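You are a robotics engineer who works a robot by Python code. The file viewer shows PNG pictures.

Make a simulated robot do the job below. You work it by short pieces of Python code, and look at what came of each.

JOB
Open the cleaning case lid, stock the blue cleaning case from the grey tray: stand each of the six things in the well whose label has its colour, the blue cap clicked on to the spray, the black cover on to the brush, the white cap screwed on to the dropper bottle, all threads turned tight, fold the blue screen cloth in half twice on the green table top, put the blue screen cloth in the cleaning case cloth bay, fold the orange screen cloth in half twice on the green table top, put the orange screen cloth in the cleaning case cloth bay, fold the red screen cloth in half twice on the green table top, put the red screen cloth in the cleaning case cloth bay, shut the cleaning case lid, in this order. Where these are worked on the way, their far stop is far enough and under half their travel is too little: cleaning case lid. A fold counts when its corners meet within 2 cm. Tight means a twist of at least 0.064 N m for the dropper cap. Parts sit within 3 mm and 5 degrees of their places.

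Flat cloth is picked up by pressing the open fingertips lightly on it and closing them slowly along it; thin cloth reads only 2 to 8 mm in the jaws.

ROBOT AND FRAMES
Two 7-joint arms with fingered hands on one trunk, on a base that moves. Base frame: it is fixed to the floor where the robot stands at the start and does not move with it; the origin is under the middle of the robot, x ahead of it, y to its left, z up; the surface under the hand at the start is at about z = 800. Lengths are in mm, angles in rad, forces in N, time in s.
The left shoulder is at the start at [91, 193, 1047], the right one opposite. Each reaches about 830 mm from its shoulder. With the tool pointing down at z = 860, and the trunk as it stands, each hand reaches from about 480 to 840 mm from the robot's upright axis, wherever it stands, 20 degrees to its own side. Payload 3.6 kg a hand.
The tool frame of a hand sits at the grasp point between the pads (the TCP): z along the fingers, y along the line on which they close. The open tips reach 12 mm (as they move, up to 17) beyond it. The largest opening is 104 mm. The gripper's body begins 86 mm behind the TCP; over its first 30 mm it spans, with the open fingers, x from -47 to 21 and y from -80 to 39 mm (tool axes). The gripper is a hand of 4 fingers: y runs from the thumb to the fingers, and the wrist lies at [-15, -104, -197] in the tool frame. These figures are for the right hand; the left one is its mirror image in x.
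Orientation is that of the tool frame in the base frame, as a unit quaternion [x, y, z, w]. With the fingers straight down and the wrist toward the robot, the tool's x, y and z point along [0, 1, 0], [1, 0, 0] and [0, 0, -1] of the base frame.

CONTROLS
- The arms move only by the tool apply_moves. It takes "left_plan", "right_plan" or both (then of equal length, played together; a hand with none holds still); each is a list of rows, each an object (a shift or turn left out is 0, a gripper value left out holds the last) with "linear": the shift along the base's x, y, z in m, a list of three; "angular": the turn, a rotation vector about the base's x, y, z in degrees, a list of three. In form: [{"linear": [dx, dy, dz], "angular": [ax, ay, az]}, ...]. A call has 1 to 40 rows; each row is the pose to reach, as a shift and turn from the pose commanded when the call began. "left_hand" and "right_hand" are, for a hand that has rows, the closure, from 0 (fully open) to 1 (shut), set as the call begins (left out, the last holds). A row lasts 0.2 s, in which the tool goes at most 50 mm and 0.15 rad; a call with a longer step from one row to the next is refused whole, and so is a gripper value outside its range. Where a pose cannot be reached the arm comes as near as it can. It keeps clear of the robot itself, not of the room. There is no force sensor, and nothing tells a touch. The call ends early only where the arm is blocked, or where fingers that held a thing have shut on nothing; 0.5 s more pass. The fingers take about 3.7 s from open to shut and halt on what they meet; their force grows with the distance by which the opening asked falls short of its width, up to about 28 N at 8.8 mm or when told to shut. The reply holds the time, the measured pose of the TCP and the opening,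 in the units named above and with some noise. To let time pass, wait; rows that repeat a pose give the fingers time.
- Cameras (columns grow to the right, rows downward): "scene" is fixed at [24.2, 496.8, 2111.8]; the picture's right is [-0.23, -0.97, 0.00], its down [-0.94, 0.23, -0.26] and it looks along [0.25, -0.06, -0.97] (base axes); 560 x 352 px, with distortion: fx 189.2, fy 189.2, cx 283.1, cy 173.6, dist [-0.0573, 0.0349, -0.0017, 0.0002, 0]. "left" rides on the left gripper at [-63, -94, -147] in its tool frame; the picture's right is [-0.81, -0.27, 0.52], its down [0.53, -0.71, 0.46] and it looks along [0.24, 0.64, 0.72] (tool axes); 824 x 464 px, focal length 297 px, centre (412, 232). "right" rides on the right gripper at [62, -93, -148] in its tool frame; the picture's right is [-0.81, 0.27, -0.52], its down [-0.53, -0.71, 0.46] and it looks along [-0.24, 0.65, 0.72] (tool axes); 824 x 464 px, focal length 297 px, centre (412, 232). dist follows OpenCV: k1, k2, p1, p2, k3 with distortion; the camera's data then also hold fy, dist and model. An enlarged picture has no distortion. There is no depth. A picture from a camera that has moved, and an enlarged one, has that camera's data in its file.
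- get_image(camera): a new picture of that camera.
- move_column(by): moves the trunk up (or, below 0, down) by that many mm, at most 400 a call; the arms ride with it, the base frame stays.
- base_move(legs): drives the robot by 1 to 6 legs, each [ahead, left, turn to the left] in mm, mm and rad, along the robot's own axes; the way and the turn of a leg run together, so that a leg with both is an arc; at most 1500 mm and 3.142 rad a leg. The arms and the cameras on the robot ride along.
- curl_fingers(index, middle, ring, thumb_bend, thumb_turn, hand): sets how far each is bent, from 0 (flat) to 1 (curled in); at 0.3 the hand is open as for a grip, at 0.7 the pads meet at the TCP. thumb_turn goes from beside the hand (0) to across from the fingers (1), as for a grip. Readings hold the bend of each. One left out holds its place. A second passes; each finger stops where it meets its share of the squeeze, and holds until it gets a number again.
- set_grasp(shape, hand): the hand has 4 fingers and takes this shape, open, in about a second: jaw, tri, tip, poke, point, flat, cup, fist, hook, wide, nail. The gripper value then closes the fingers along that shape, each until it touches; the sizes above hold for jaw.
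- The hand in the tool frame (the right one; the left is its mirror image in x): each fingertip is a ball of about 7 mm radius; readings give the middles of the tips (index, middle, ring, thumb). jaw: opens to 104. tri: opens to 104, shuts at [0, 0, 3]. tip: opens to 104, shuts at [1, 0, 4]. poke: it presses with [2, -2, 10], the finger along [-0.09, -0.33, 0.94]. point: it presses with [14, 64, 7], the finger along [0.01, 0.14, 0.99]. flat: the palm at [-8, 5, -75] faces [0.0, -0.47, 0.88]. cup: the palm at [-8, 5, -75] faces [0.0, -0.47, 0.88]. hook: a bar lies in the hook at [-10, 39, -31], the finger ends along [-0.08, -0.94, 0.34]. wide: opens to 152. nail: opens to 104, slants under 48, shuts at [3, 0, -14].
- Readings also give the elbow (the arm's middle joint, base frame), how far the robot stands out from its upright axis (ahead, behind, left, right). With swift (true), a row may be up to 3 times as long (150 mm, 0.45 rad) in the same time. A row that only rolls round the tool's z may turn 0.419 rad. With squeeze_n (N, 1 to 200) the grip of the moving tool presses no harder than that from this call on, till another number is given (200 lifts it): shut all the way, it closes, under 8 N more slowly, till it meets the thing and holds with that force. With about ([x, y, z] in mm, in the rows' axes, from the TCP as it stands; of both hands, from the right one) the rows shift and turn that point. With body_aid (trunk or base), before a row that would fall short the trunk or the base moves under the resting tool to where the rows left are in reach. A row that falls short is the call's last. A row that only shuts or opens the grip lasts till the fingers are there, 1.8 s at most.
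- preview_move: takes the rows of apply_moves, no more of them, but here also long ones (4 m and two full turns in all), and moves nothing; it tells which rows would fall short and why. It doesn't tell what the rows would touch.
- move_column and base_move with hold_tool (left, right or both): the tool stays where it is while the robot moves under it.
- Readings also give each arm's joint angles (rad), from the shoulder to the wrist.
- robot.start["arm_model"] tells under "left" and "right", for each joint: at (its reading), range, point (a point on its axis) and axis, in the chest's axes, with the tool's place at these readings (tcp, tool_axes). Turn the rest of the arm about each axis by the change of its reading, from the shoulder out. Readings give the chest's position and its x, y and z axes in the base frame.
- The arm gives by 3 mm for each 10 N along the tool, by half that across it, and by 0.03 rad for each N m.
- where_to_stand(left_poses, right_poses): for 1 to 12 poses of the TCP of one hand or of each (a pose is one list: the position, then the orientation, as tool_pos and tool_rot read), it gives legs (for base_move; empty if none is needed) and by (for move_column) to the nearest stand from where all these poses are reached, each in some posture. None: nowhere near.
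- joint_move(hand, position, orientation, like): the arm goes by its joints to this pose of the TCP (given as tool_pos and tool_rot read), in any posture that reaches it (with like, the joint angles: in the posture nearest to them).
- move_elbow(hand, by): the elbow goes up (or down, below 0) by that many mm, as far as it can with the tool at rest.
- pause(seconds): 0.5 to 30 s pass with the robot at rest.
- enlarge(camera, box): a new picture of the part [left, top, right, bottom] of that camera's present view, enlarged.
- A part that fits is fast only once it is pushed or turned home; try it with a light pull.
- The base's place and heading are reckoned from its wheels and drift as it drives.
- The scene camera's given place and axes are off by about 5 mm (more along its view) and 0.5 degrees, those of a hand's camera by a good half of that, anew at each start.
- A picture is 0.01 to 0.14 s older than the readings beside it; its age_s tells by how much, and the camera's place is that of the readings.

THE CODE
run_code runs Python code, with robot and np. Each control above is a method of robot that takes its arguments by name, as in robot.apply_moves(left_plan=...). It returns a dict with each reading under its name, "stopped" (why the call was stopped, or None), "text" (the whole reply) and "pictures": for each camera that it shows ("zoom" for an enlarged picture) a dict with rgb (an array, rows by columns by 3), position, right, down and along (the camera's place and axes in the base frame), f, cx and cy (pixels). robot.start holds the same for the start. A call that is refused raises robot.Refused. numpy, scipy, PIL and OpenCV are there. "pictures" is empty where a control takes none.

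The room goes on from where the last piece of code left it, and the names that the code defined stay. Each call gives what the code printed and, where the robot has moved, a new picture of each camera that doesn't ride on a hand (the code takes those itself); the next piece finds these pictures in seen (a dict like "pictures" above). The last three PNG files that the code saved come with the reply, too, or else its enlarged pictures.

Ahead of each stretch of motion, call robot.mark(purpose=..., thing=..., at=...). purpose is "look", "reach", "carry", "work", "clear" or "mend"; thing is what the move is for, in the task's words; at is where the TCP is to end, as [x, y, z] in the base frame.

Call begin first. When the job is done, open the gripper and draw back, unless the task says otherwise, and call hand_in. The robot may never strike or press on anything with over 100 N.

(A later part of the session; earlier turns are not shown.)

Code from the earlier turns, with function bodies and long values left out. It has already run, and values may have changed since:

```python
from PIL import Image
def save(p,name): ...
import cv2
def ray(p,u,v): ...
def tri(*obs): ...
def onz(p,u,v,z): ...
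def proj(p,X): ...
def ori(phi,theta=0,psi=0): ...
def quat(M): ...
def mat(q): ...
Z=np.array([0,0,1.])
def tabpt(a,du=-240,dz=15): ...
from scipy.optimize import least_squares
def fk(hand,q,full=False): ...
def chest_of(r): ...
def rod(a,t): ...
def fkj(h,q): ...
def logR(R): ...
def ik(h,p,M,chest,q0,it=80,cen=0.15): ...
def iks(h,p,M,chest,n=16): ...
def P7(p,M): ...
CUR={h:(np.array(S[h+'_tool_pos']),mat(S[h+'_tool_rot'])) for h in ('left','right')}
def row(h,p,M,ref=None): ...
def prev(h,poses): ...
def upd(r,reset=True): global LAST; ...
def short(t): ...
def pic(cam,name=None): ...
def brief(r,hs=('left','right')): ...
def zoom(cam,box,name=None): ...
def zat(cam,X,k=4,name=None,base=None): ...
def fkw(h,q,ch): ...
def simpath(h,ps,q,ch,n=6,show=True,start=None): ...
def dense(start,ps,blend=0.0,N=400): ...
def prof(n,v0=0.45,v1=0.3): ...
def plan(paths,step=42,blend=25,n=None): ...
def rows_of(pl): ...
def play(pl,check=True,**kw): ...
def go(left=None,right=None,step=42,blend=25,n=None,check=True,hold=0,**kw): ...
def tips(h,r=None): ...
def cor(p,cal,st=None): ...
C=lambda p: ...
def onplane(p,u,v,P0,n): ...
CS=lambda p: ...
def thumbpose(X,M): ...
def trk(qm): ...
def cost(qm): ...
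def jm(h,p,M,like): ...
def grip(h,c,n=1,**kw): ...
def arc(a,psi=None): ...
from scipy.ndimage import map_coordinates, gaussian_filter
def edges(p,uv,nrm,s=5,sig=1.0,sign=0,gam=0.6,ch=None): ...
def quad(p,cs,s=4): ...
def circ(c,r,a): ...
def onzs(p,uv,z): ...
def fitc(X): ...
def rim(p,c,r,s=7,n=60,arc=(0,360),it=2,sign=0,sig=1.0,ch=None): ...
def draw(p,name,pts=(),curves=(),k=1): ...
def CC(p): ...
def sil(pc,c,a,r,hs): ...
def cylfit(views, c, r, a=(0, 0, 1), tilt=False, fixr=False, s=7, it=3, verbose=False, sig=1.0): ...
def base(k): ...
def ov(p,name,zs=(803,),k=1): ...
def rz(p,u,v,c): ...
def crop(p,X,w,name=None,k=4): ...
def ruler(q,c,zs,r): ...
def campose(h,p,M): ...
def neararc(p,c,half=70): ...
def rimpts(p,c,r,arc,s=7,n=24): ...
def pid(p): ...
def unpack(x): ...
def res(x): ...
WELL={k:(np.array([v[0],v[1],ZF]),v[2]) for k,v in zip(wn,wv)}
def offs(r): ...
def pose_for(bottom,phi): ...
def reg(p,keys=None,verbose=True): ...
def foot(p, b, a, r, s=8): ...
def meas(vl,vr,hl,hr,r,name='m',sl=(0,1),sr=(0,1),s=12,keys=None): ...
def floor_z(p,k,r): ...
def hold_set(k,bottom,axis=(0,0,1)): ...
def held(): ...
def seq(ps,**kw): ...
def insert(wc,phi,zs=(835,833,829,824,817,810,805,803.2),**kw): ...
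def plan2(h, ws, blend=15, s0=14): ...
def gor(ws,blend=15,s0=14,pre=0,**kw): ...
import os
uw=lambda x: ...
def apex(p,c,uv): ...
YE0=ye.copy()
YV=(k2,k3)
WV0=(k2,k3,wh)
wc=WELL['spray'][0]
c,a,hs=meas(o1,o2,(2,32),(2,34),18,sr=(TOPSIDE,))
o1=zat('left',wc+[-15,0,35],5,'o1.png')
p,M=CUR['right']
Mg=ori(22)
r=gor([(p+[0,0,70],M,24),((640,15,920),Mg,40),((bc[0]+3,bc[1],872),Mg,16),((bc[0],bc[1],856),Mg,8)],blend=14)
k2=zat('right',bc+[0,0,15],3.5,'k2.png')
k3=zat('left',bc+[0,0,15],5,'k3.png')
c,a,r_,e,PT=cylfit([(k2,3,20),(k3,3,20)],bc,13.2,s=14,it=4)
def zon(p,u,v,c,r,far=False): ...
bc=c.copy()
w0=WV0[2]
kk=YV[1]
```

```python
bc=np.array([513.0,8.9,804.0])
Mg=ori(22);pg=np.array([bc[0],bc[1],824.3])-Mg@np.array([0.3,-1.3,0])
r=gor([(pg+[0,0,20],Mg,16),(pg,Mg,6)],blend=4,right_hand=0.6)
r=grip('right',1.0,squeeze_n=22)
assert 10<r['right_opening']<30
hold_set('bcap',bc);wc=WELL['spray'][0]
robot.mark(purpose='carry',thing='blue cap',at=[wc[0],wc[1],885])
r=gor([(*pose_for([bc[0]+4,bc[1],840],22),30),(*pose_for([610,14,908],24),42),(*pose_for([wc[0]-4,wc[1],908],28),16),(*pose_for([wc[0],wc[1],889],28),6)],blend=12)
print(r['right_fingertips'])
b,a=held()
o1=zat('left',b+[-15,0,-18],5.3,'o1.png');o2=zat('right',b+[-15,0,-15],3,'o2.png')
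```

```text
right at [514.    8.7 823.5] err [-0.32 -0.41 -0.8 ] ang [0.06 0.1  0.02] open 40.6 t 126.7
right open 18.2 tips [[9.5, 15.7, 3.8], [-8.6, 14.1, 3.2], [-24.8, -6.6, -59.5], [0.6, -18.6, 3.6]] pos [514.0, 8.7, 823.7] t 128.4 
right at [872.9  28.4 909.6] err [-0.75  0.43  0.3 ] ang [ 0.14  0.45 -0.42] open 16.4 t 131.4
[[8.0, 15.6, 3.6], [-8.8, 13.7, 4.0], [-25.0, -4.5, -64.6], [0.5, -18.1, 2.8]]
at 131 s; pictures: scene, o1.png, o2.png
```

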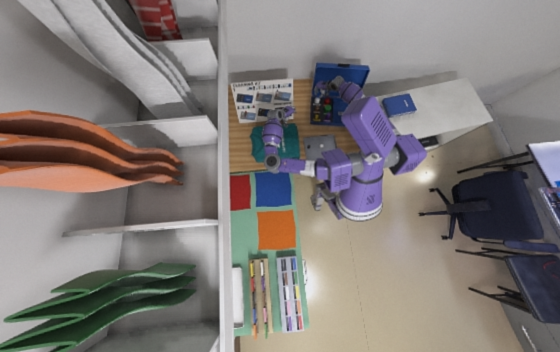

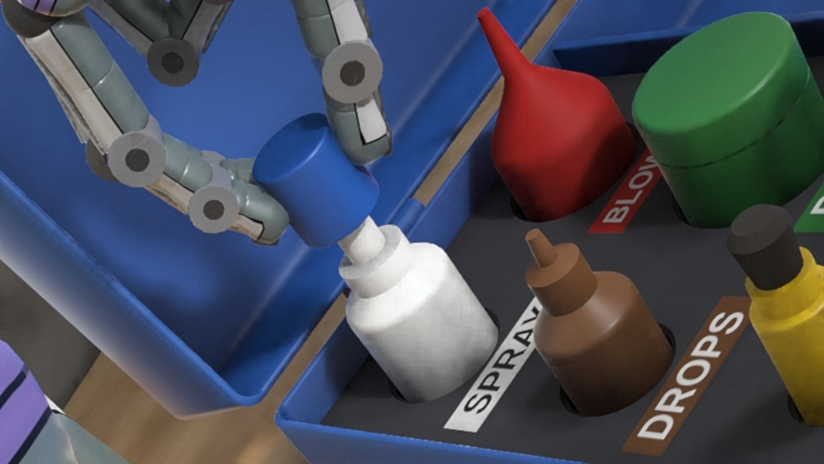

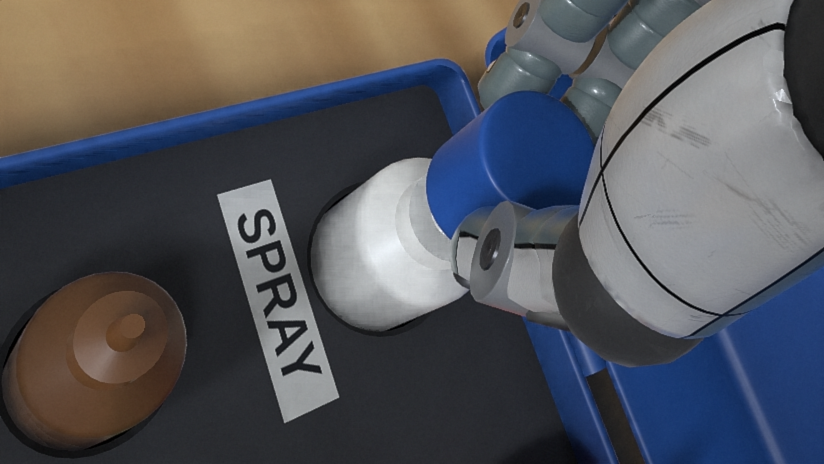

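```python
def frame(a):
    v=np.cross(a,[1,0,0]);v/=np.linalg.norm(v);return v,np.cross(a,v)
def hull(pc,c,a,r,h,n=90):
    v,w=frame(a);t=np.linspace(0,2*np.pi,72,endpoint=False);ring=np.outer(np.cos(t),v)+np.outer(np.sin(t),w)
    P=np.r_[c+(r-.5)*ring,c+a*.5+r*ring,c+a*(h-.8)+r*ring,c+a*h+(r-.8)*ring];uv=proj(pc,P);Hh=cv2.convexHull(uv.astype(np.float32))[:,0].astype(float);Hh=np.r_[Hh,Hh[:1]]
    s=np.r_[0,np.cumsum(np.linalg.norm(np.diff(Hh,axis=0),axis=1))];g=np.linspace(0,s[-1],n,endpoint=False)
    f=lambda g:np.c_[np.interp(g%s[-1],s,Hh[:,0]),np.interp(g%s[-1],s,Hh[:,1])]
    Q=f(g);T=f(g+2)-f(g-2);N=np.c_[T[:,1],-T[:,0]];N/=np.linalg.norm(N,axis=1)[:,None];N*=np.sign(((Q-Q.mean(0))*N).sum(1))[:,None]
    return Q,N
def sdfray(O,D,c,a,r,h,e=0.8):
    t0=((c+a*h/2-O)*D).sum(1);t=t0[:,None]+np.linspace(-25,25,201);P=O[:,None]+D[:,None]*t[...,None]-c
    z=P@a;rr=np.linalg.norm(P-z[...,None]*a,axis=-1);d1=rr-(r-e);d2=abs(z-h/2)-(h/2-e)
    return (np.hypot(np.maximum(d1,0),np.maximum(d2,0))+np.minimum(np.maximum(d1,d2),0)-e).min(1)
def capfit(views,c,a,r,h,col,s=10,free_r=False,name='m',prior=0.05):
    # views: (pic, list of (u,v,radius) discs left out)
    c=np.array(c,float);a=np.array(a,float);a00=a.copy()
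    for it,s_ in enumerate((s,s*.6,4,3)):
        O=[];D=[];PT=[]
        for p,ex in views:
            pc=CC(p);Q,N=hull(pc,c,a,r,h);pt,g=edges(p,Q,N,s_);im=gaussian_filter(p['rgb'].astype(float),(1,1,0));k=[]
            for q,n,gg in zip(pt,N,g):
                i=np.clip(q-3*n,0,[im.shape[1]-1,im.shape[0]-1]).astype(int)
                if gg>0.8 and col(im[i[1],i[0]]) and all(np.hypot(q[0]-u,q[1]-v)>rr for u,v,rr in ex):
                    o,d=ray(pc,*q);O.append(o);D.append(d);k.append(q)
            PT.append(np.array(k))
        O=np.array(O);D=np.array(D);c0,a0,r0,h0=c.copy(),a.copy(),r,h
        def un(x):
            aa_=a0+[x[3]/57.3,x[4]/57.3,0];return c0+x[:3],aa_/np.linalg.norm(aa_),r0+(x[5] if free_r else 0),h0+(x[6] if free_r else 0)
        so=least_squares(lambda x:np.r_[sdfray(O,D,*un(x)),0.01*x[:3],prior*(un(x)[1]-a00)[:2]*57.3,0.3*x[5:]],np.zeros(7),loss='cauchy',f_scale=0.2,diff_step=None,x_scale=1.0,jac='3-point');c,a,r,h=un(so.x)
    print('cap bottom',c,'axis',(a[:2]*57.3).round(1),'r,h',round(r,2),round(h,2),'res',round(np.median(abs(so.fun[:len(O)])),2),[len(k) for k in PT])
    ims=[]
    for (p,ex),k in zip(views,PT):
        Q,N=hull(CC(p),c,a,r,h);draw(p,'tmp.png',[k] if len(k) else [],[np.r_[Q,Q[:1]]],k=2);im=np.array(Image.open('tmp.png'));u,v=(Q.mean(0)*2).astype(int);u=np.clip(u,300,im.shape[1]-300);v=np.clip(v,300,im.shape[0]-300);ims.append(im[v-300:v+300,u-300:u+300])
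    os.remove('tmp.png');Image.fromarray(np.hstack(ims)).save(name+'.png')
    return c,a,r,h
isblue=lambda c:c[2]>c[0]*1.6 and c[2]>50
ql,qr=reg(o1),reg(o2)
c,a,r_,h_=capfit([(ql,[(265,215,32),(235,170,25),(355,140,32)]),(qr,[(485,245,50),(540,235,45),(600,190,45),(600,130,30)])],b,a,13.4,25.6,isblue,free_r=True)
cs,as_,rs,e,PT=cylfit([(ql,30,52),(qr,30,52)],[wc[0],wc[1],803.6],18,s=6,tilt=False);print('spray',cs,rs,e)
print(rim(ql,[wc[0],wc[1],873.9],10.9,s=5,arc=(100,200),n=20)[:2],rim(qr,[wc[0],wc[1],864.6],10.9,s=5,arc=(130,220),n=20)[:2])
```

```text
reg left [-0.51  0.07] 85 res 0.32
reg right [ 2.85 -2.33] 44 res 0.74
cap bottom [871.8   27.93 888.16] axis [1.9 2.6] r,h 13.51 26.0 res 0.1 [56, 39]
spray [872.26  27.61 803.6 ] 18.012402931206637 0.05559064855414775
(array([870.41,  29.06, 873.9 ]), np.float64(10.553808551777728)) (array([872.6 ,  27.63, 864.6 ]), np.float64(10.899605942505582))
at 131 s; pictures: m.png
```

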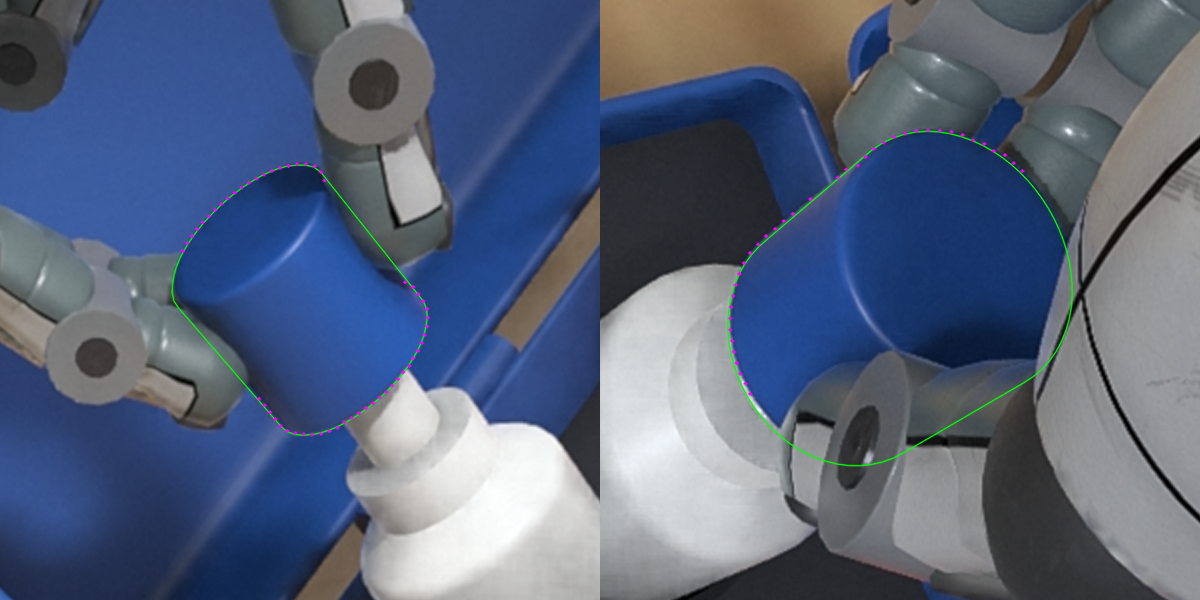

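```python
hold_set('bcap',c,a);sc=np.array([872.3,27.6])
robot.mark(purpose='work',thing='click the blue cap on to the spray',at=pose_for([*sc,864],28)[0].tolist())
r=insert(sc,28,zs=(886,882,878,875,872,869,866,864,862,861));print(r['right_fingertips'])
o1=zat('left',[sc[0]-15,sc[1],868],5.3,'o1.png');o2=zat('right',[sc[0]-15,sc[1],860],3,'o2.png')
ql,qr=reg(o1),reg(o2)
def exl(p,rad=8):
    pc=CC(p);T=tips('right');out=[]
    for t in T[[0,3]]:
        out.append((*proj(pc,t),rad*pc['f']/((t-pc['position'])@pc['along'])))
    return out
c,a,r_,h_=capfit([(ql,exl(ql,9)),(qr,exl(qr,9)[1:]+[(620,200,70),(560,250,50)])],[*sc,865],Z,13.5,26,isblue,s=14)
```

```text
right at [872.9  27.8 885.7] err [-0.55  1.12  3.54] ang [ 0.29  0.28 -0.25] open 16.9 t 133.7
[[8.0, 15.6, 3.6], [-9.1, 15.0, 4.2], [-25.0, -4.5, -64.6], [-0.7, -18.4, 2.3]]
reg left [-0.12  0.56] 86 res 0.23
reg right [ 4.29 -2.2 ] 44 res 0.75
cap bottom [872.43  27.96 865.63] axis [ 0.6 -0.3] r,h 13.5 26 res 0.07 [59, 50]
at 134 s; pictures: scene, o1.png, o2.png, m.png
```

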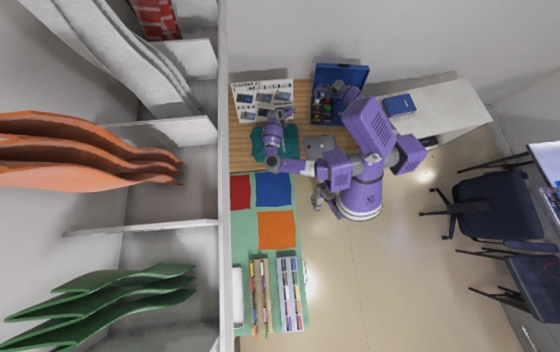

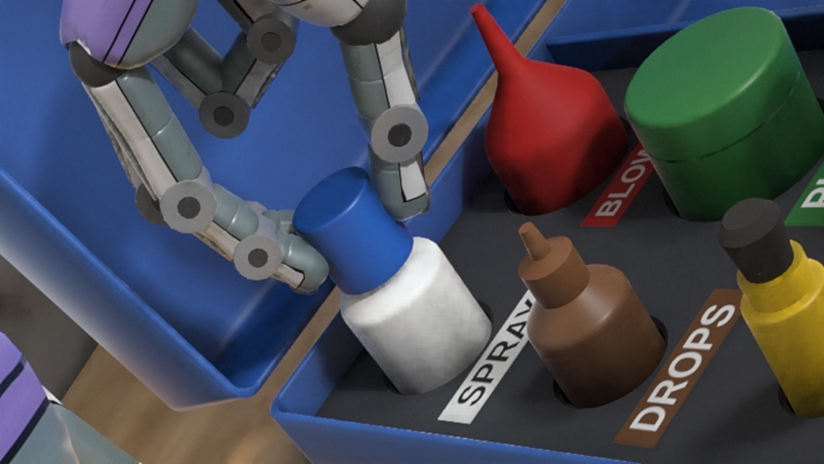

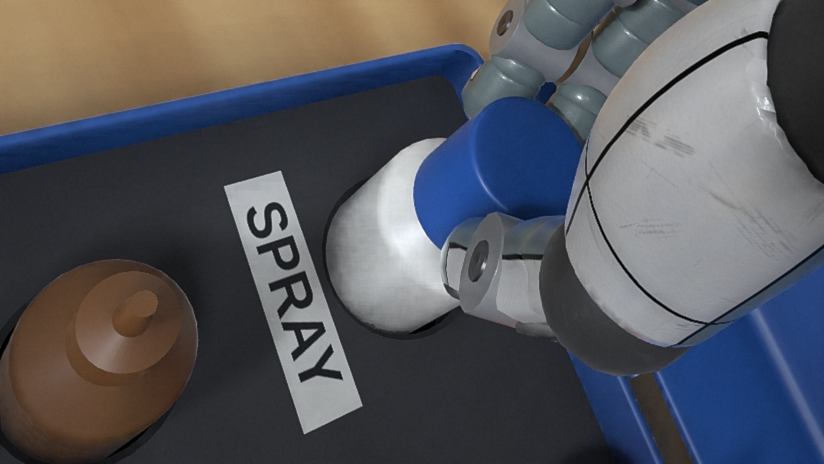

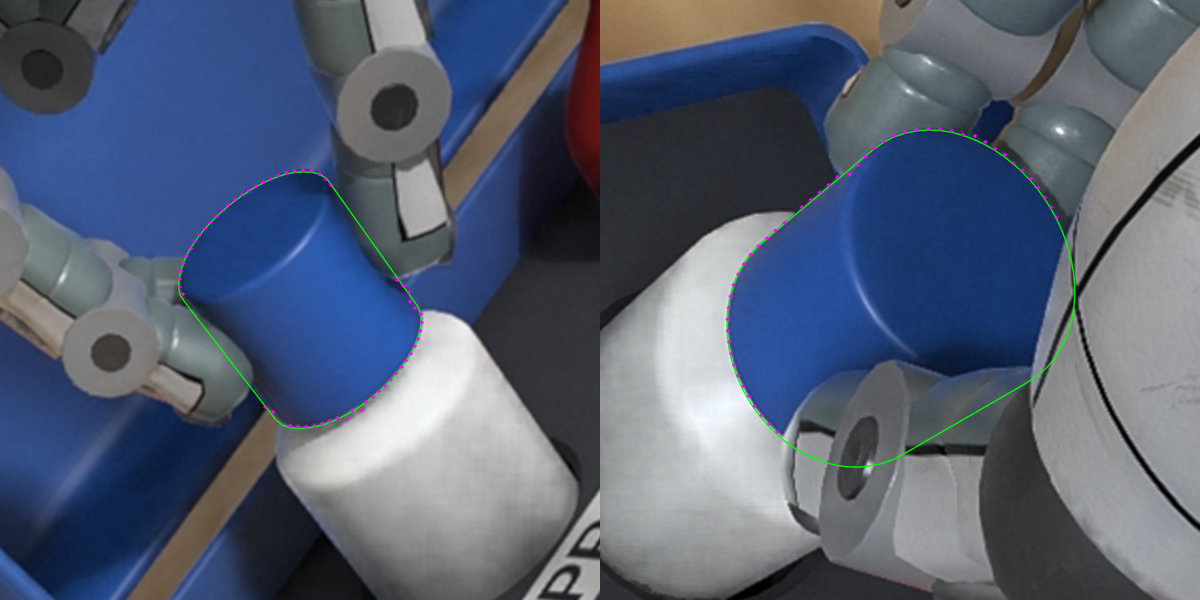

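```python
r=insert(sc,28,zs=(859.5,858,857));print(r['right_fingertips'])
o1=zat('left',[sc[0]-15,sc[1],868],5.3,'o1.png');o2=zat('right',[sc[0]-15,sc[1],860],3,'o2.png')
ql,qr=reg(o1),reg(o2)
c,a,r_,h_=capfit([(ql,exl(ql,9)),(qr,exl(qr,9)[1:]+[(620,200,70),(560,250,50)])],[*sc,865],Z,13.5,26,isblue,s=12)
os.remove('o2.png')
```

```text
right at [873.3  28.1 884.2] err [-0.15  1.42  6.04] ang [ 0.43  0.06 -0.25] open 16.9 t 134.3
[[8.0, 15.6, 3.6], [-8.9, 13.3, 4.2], [-25.0, -4.5, -64.6], [-0.7, -18.4, 2.3]]
reg left [-0.3   0.33] 82 res 0.27
reg right [ 3.75 -2.09] 44 res 0.69
cap bottom [872.73  28.16 864.58] axis [ 0.5 -0.2] r,h 13.5 26 res 0.07 [57, 51]
at 134 s; pictures: scene, o1.png, m.png
```

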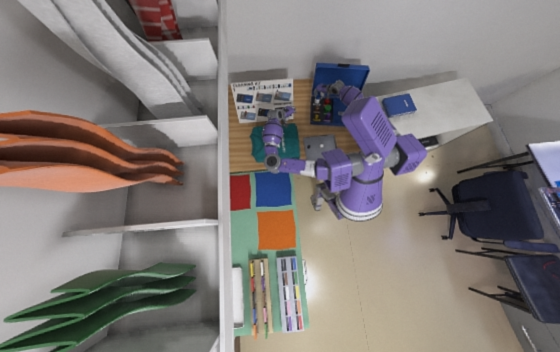

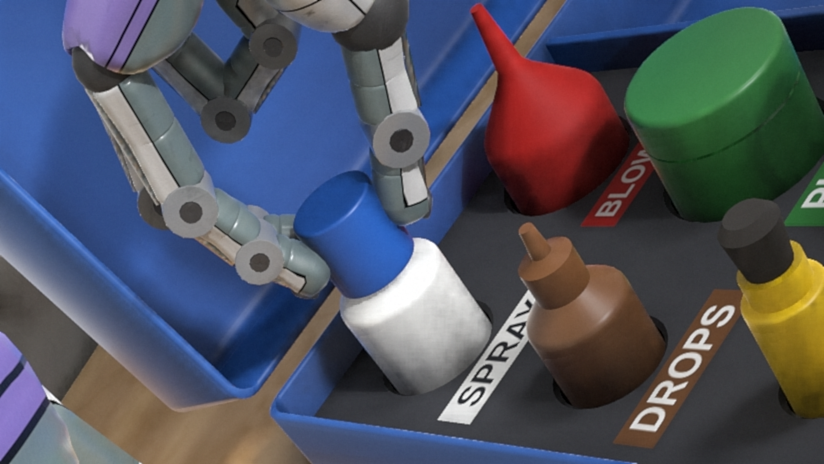

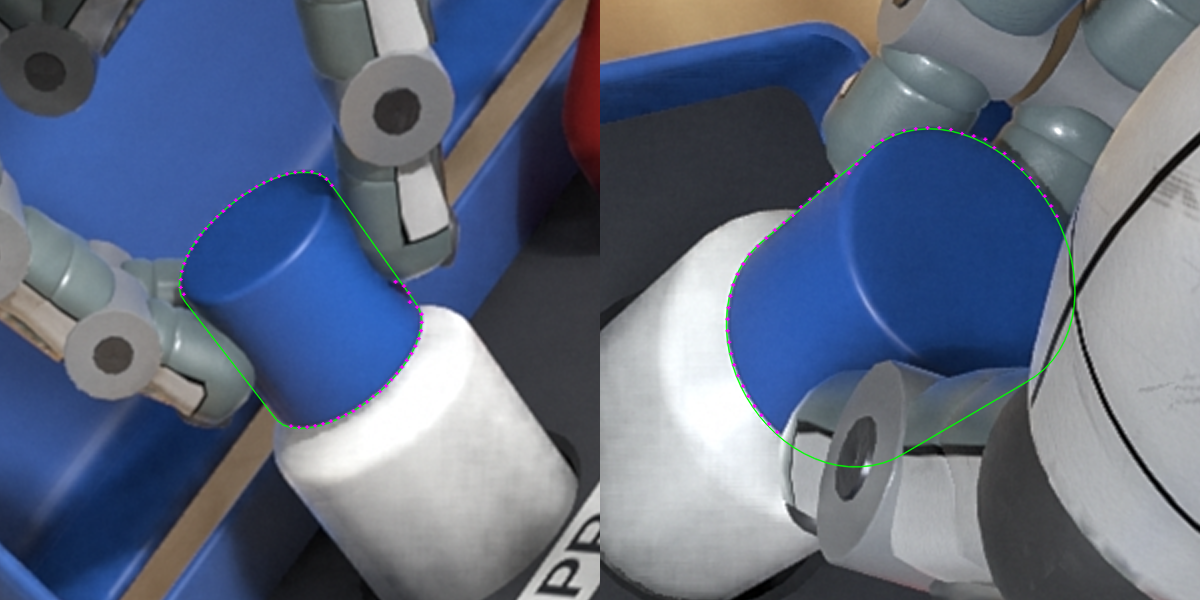

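```python
P0=o1
r=insert(sc,28,zs=(862,866,868.5));print(r['right_fingertips'])
o1=zat('left',[sc[0]-15,sc[1],868],5.3,'o1.png');o2=zat('right',[sc[0]-15,sc[1],860],3)
ql,qr=reg(o1),reg(o2)
c,a,r_,h_=capfit([(ql,exl(ql,9)),(qr,exl(qr,9)[1:]+[(620,200,70),(560,250,50)])],[*sc,868.5],Z,13.5,26,isblue,s=12)
Image.fromarray(cv2.resize(np.hstack([P0['rgb'][140:420,270:520],o1['rgb'][140:420,270:520]]),None,fx=2,fy=2,interpolation=cv2.INTER_CUBIC)).save('cmp.png')
```

```text
right at [873.3  26.4 889.3] err [-0.15 -0.28 -0.36] ang [ 0.14  0.24 -0.41] open 16.9 t 135.3
[[8.0, 15.6, 3.6], [-8.9, 13.3, 4.2], [-25.0, -4.5, -64.6], [-0.7, -18.4, 2.3]]
reg left [-0.6   0.67] 85 res 0.25
reg right [ 3.43 -2.38] 44 res 0.81
cap bottom [872.72  26.53 868.49] axis [ 1.  -0.7] r,h 13.5 26 res 0.06 [61, 50]
at 135 s; pictures: scene, o1.png, m.png, cmp.png
```

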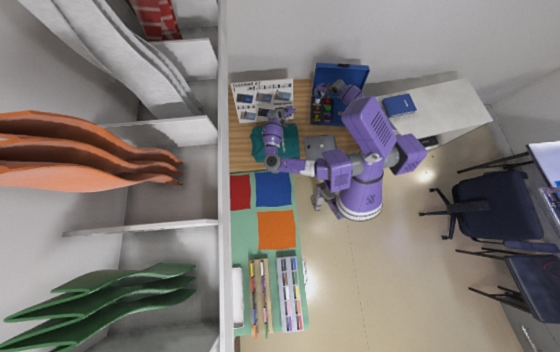

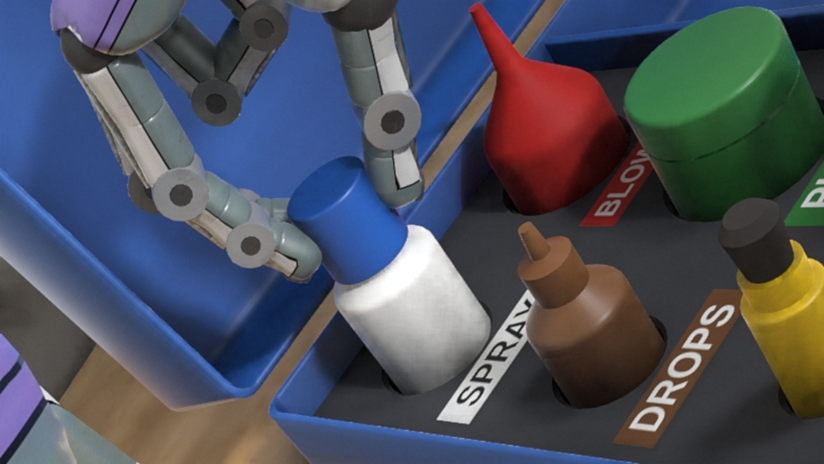

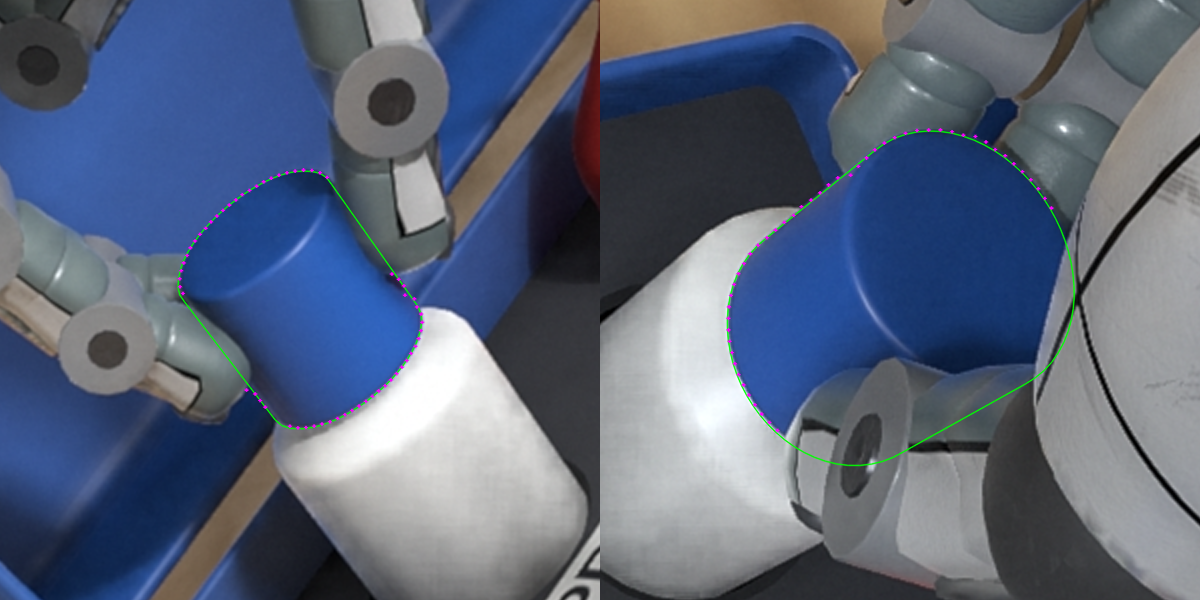

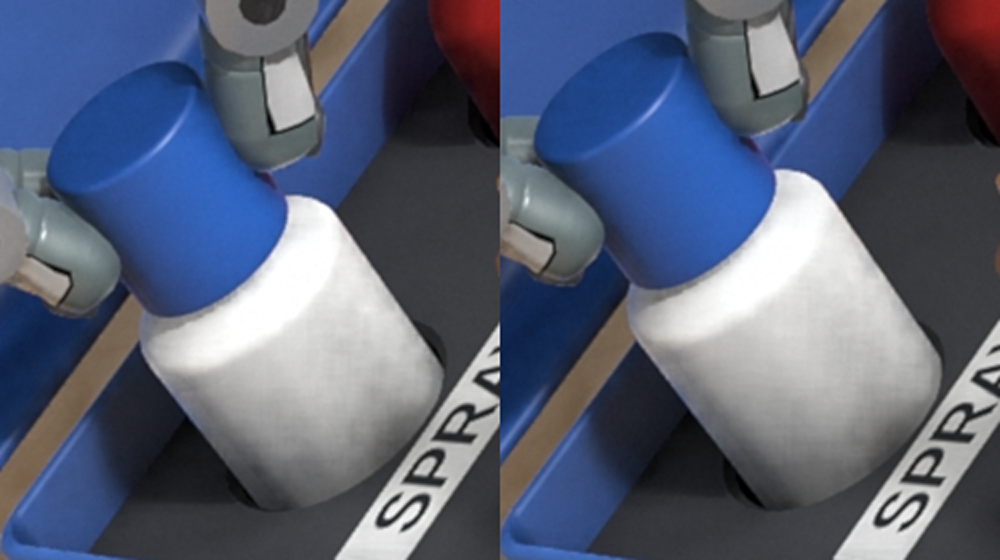

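```python
r=insert(sc+[-0.3,0.8],28,zs=(866,864.0))
p,M=CUR['right']
robot.mark(purpose='clear',thing='blue cap',at=(p+[0,0,42]).tolist())
r=play({'right':[(p,M)]},right_hand=0.62)
bk=np.array([519.8,189.5,804.0]);Mg=ori(30)
robot.mark(purpose='reach',thing='black cover',at=[bk[0],bk[1],825])
r=gor([(p+[0,0,42],M,22),((650,130,922),Mg,40),((bk[0]+3,bk[1],874),Mg,16),((bk[0],bk[1],858),Mg,8)],blend=14)
k2=zat('right',bk+[0,0,15],3.5,'k2.png');k3=zat('left',bk+[0,0,15],5,'k3.png')
isblack=lambda c:c.max()<62
c,a,r_,h_=capfit([(k2,[]),(k3,[])],bk,Z,10.3,27,isblack,s=14,free_r=True,prior=3)
```

```text
right at [872.6  27.4 885.3] err [-0.55 -0.08  0.14] ang [ 0.13  0.24 -0.25] open 16.9 t 136.3
right at [872.6  27.3 884.3] err [-0.55 -0.18 -0.86] ang [ 0.14  0.24 -0.41] open 39.3 t 138.1
right at [520.2 189.5 857.9] err [ 0.4 -0.  -0.1] ang [ 0.06  0.1  -0.26] open 39.3 t 141.4
cap bottom [520.05 190.25 803.47] axis [-0.  0.] r,h 10.18 28.64 res 0.09 [87, 57]
at 141 s; pictures: scene, k2.png, k3.png, m.png
```

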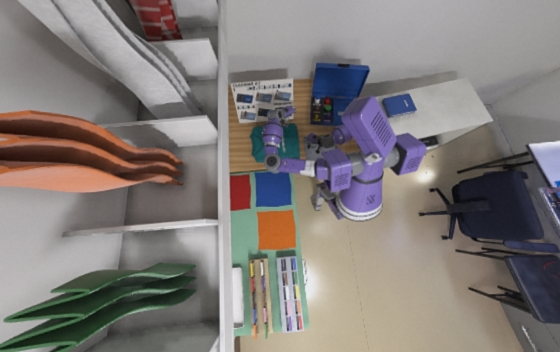

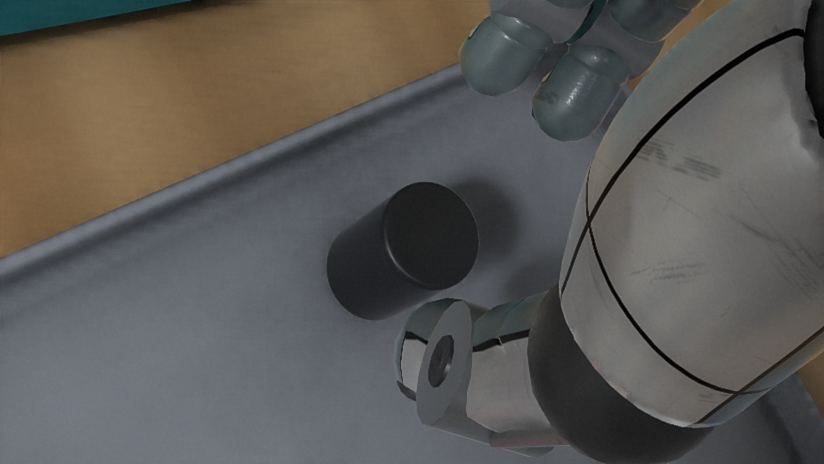

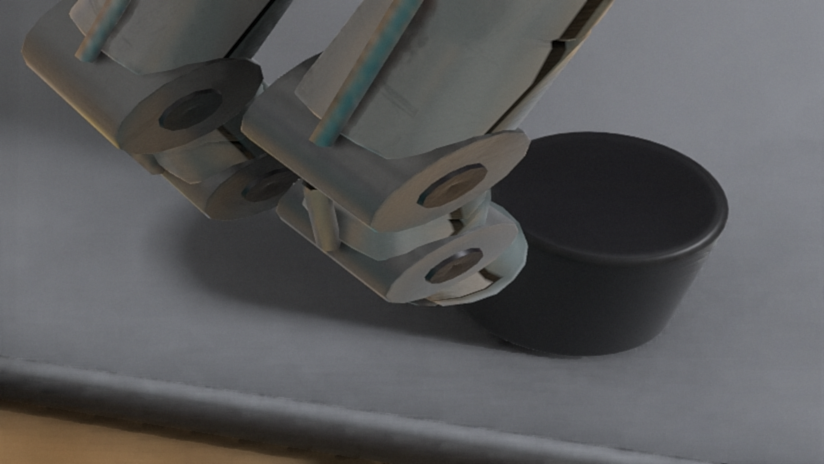

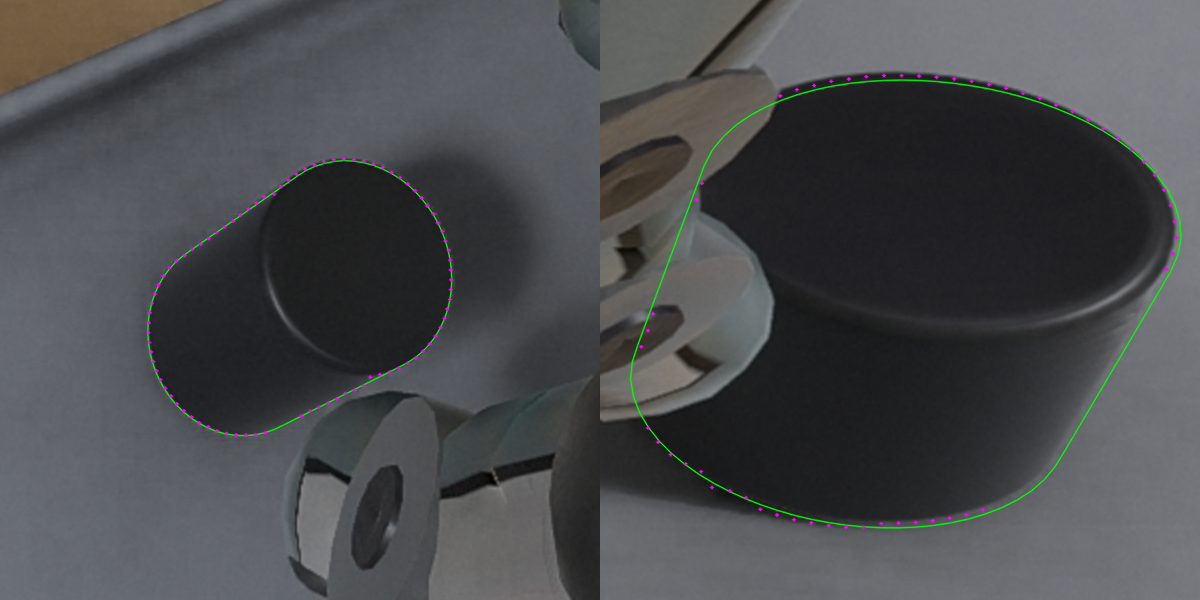

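```python
bk=np.array([520.0,190.1,803.8])
Mg=ori(30);pg=np.array([bk[0],bk[1],826.5])-Mg@np.array([0.2,-0.8,0])
r=gor([(pg+[0,0,20],Mg,16),(pg,Mg,6)],blend=4,right_hand=0.67)
r=grip('right',1.0,squeeze_n=22)
assert 5<r['right_opening']<24
hold_set('black',bk);wc=WELL['brush'][0]
robot.mark(purpose='carry',thing='black cover',at=[wc[0],wc[1],884])
r=gor([(*pose_for([bk[0]+4,bk[1],840],30),30),(*pose_for([610,140,903],30),42),(*pose_for([wc[0]-3,wc[1]+1,903],30),15),(*pose_for([wc[0],wc[1],886],30),6)],blend=10)
print(r['right_fingertips'])
b,a=held()
o1=zat('left',b+[0,0,-12],5.3,'o1.png');o2=zat('right',b+[-8,0,-15],3,'o2.png')
ql,qr=reg(o1),reg(o2)
c,a,r_,h_=capfit([(ql,exl(ql,9)),(qr,exl(qr,9)[1:])],b,a,10.25,28.2,isblack,s=12)
cs,as_,rs,e,PT=cylfit([(ql,28,55),(qr,28,48)],[wc[0],wc[1],803.6],10.5,s=6,tilt=True);print('brush',cs+as_*60,as_*57.3,rs,e)
cs,as_,rs,e,PT=cylfit([(ql,28,55),(qr,28,48)],[wc[0],wc[1],803.6],10.5,s=6,tilt=False);print('brush',cs,rs,e)
```

```text
right at [520.7 190.2 825.8] err [-0.09 -0.13 -0.7 ] ang [ 0.06  0.1  -0.1 ] open 34.3 t 142.4
right open 10.9 tips [[8.6, 11.5, 4.2], [-9.7, 10.8, 3.3], [-25.0, -7.7, -59.9], [-1.5, -15.2, 2.3]] pos [520.5, 190.3, 826.1] t 144.1 
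right at [736.8  69.3 908.2] err [ 0.41 -0.33 -0.5 ] ang [ 0.11  0.2  -0.1 ] open 10.9 t 146.6
[[6.6, 11.6, 3.2], [-9.7, 10.8, 3.3], [-24.9, -4.4, -66.0], [-1.5, -15.2, 2.3]]
reg left [0.05 0.46] 166 res 0.32
reg right [ 1.91 -3.03] 85 res 0.7
cap bottom [735.95  67.64 884.91] axis [2.8 2.4] r,h 10.25 28.2 res 0.1 [30, 59]
brush [735.24  70.14 863.6 ] [-0.21  0.26 57.3 ] 10.556280597089119 0.04982420052590175
brush [735.32  70.04 803.6 ] 10.554429886383538 0.04772078718544126
at 147 s; pictures: scene, o1.png, o2.png, m.png
```

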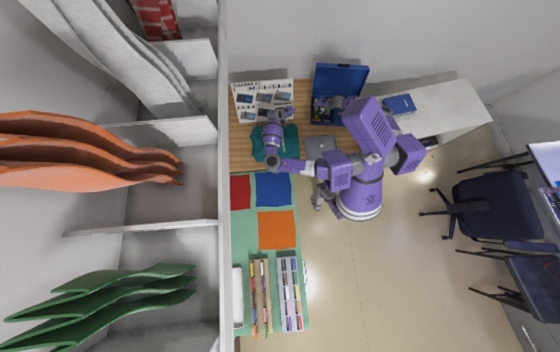

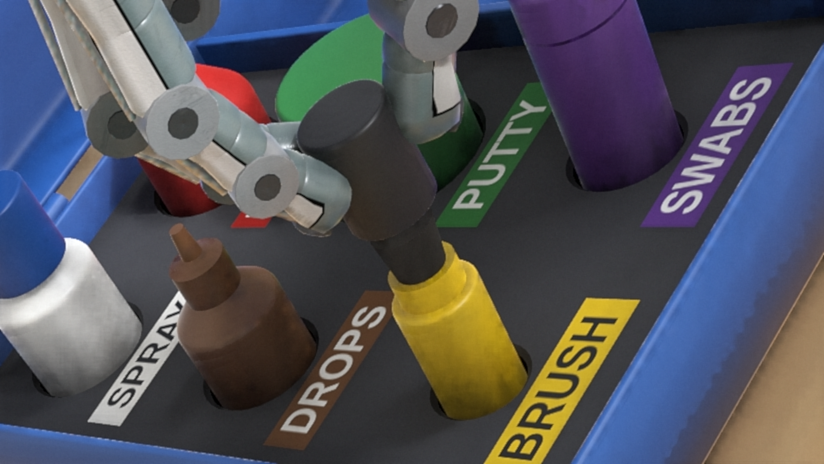

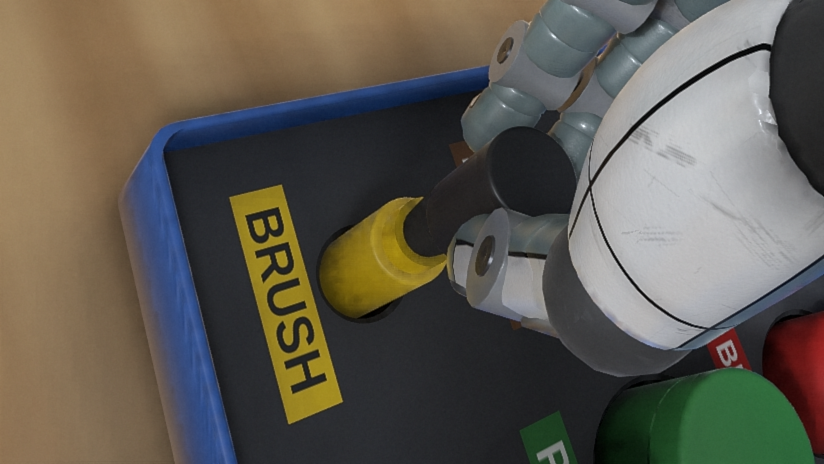

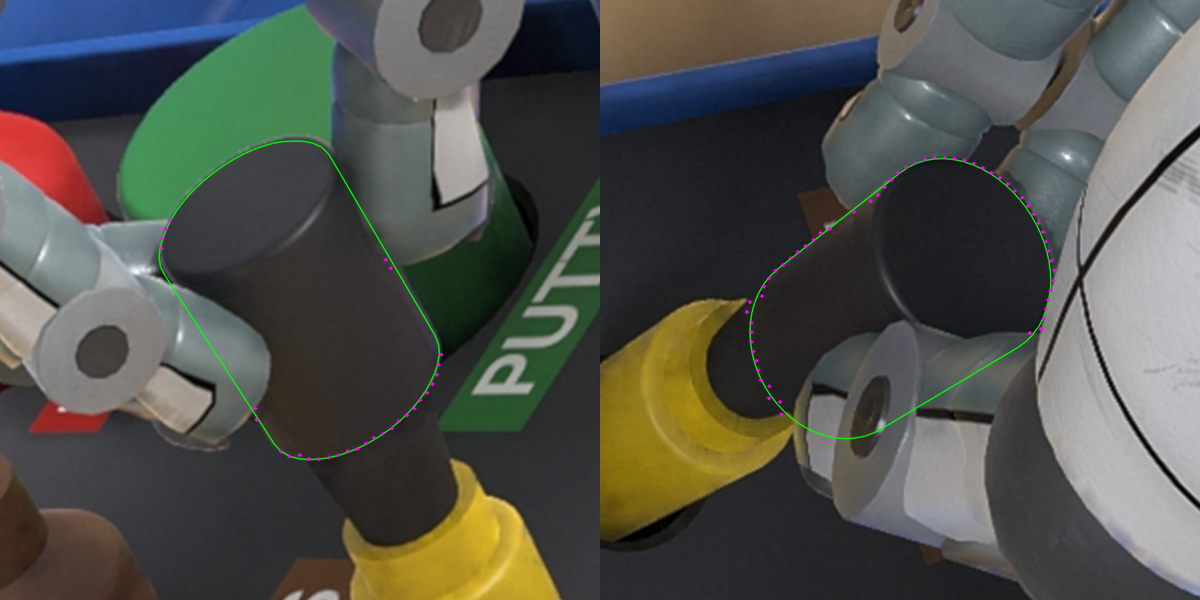

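```python
isblack=lambda c:c.max()<95 and c.max()-c.min()<16
c,a,r_,h_=capfit([(ql,exl(ql,9)),(qr,exl(qr,9)[1:]+[(590,200,35)])],c,a,10.25,28.4,isblack,s=8,free_r=True)
```

```text
cap bottom [736.25  67.2  884.99] axis [2.4 2.5] r,h 10.7 27.55 res 0.07 [57, 53]
at 147 s; pictures: m.png
```

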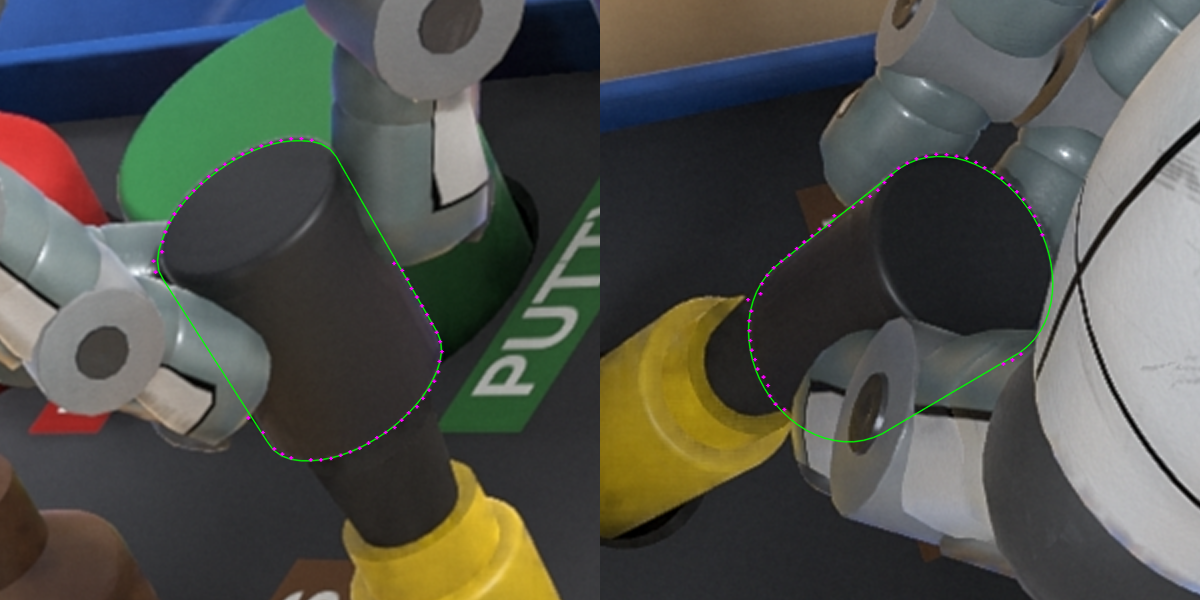

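```python
a=np.array([2.55/57.3,2.45/57.3,1]);a/=np.linalg.norm(a)
hold_set('black',[736.1,67.4,885.0],a);sc=np.array([735.3,70.0])
robot.mark(purpose='work',thing='push the black cover on to the brush',at=pose_for([*sc,861],30)[0].tolist())
r=insert(sc,30,zs=(885,883.5,881,878,874,870,867,864,861.5,859.5,858));print(r['right_fingertips'])
def look(sc,z,r0,h0,col,extra=[],**kw):
    global o1,o2,ql,qr
    o1=zat('left',[sc[0],sc[1],z],5.3,'o1.png');o2=zat('right',[sc[0]-8,sc[1],z-5],3)
    ql,qr=reg(o1),reg(o2)
    return capfit([(ql,exl(ql,9)),(qr,exl(qr,9)[1:]+extra)],[*sc,z],Z,r0,h0,col,s=12,**kw)
c,a,r_,h_=look(sc,862,10.5,28,isblack)
```

```text
right at [735.   71.5 884.8] err [0.46 0.29 3.04] ang [ 0.06 -0.22 -0.06] open 10.9 t 148.9
[[6.6, 11.6, 3.2], [-11.1, 10.5, 4.1], [-24.9, -4.4, -66.0], [-1.5, -15.2, 2.3]]
reg left [-0.1   0.49] 167 res 0.27
reg right [ 2.39 -3.06] 80 res 0.96
cap bottom [735.51  70.08 862.42] axis [-1.6  0.2] r,h 10.5 28 res 0.08 [59, 65]
at 149 s; pictures: scene, o1.png, m.png
```

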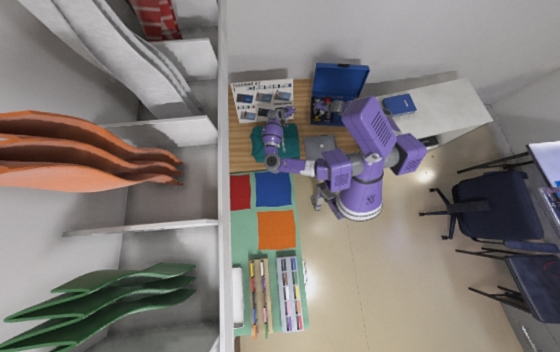

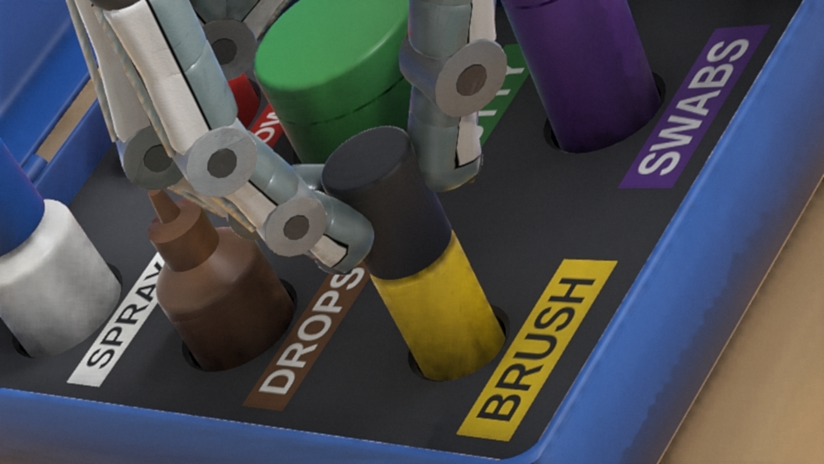

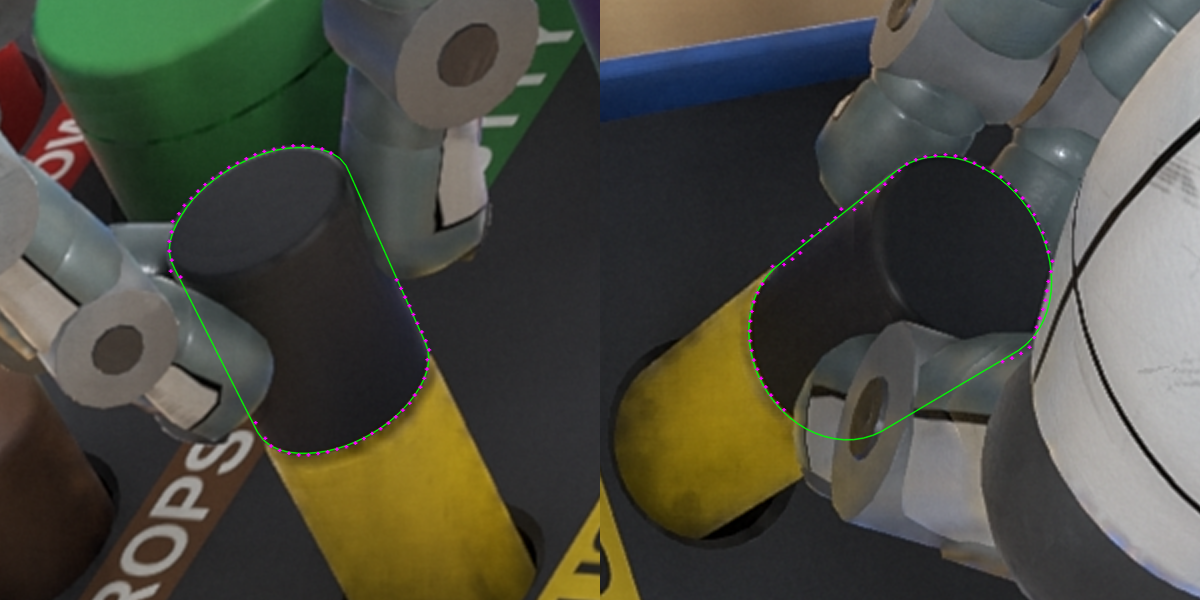

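```python
P0=o1
r=insert(sc,30,zs=(856.5,855,854,854,858,862,865.5));print(r['right_fingertips'])
c,a,r_,h_=look(sc,866,10.5,28,isblack)
Image.fromarray(cv2.resize(np.hstack([P0['rgb'][100:400,290:540],o1['rgb'][100:400,290:540]]),None,fx=2,fy=2,interpolation=cv2.INTER_CUBIC)).save('cmp.png');os.remove('o1.png')
```

```text
right at [734.3  70.9 888.4] err [-0.24 -0.31 -0.86] ang [ 0.07  0.03 -0.06] open 11.2 t 150.5
[[6.9, 10.6, 4.1], [-11.1, 10.5, 4.1], [-24.9, -4.4, -66.0], [-2.0, -15.2, 2.2]]
reg left [-0.1   0.49] 172 res 0.3
reg right [ 2.69 -3.53] 73 res 0.68
cap bottom [735.03  69.24 865.67] axis [-2.4  0.2] r,h 10.5 28 res 0.06 [56, 67]
at 151 s; pictures: scene, m.png, cmp.png
```

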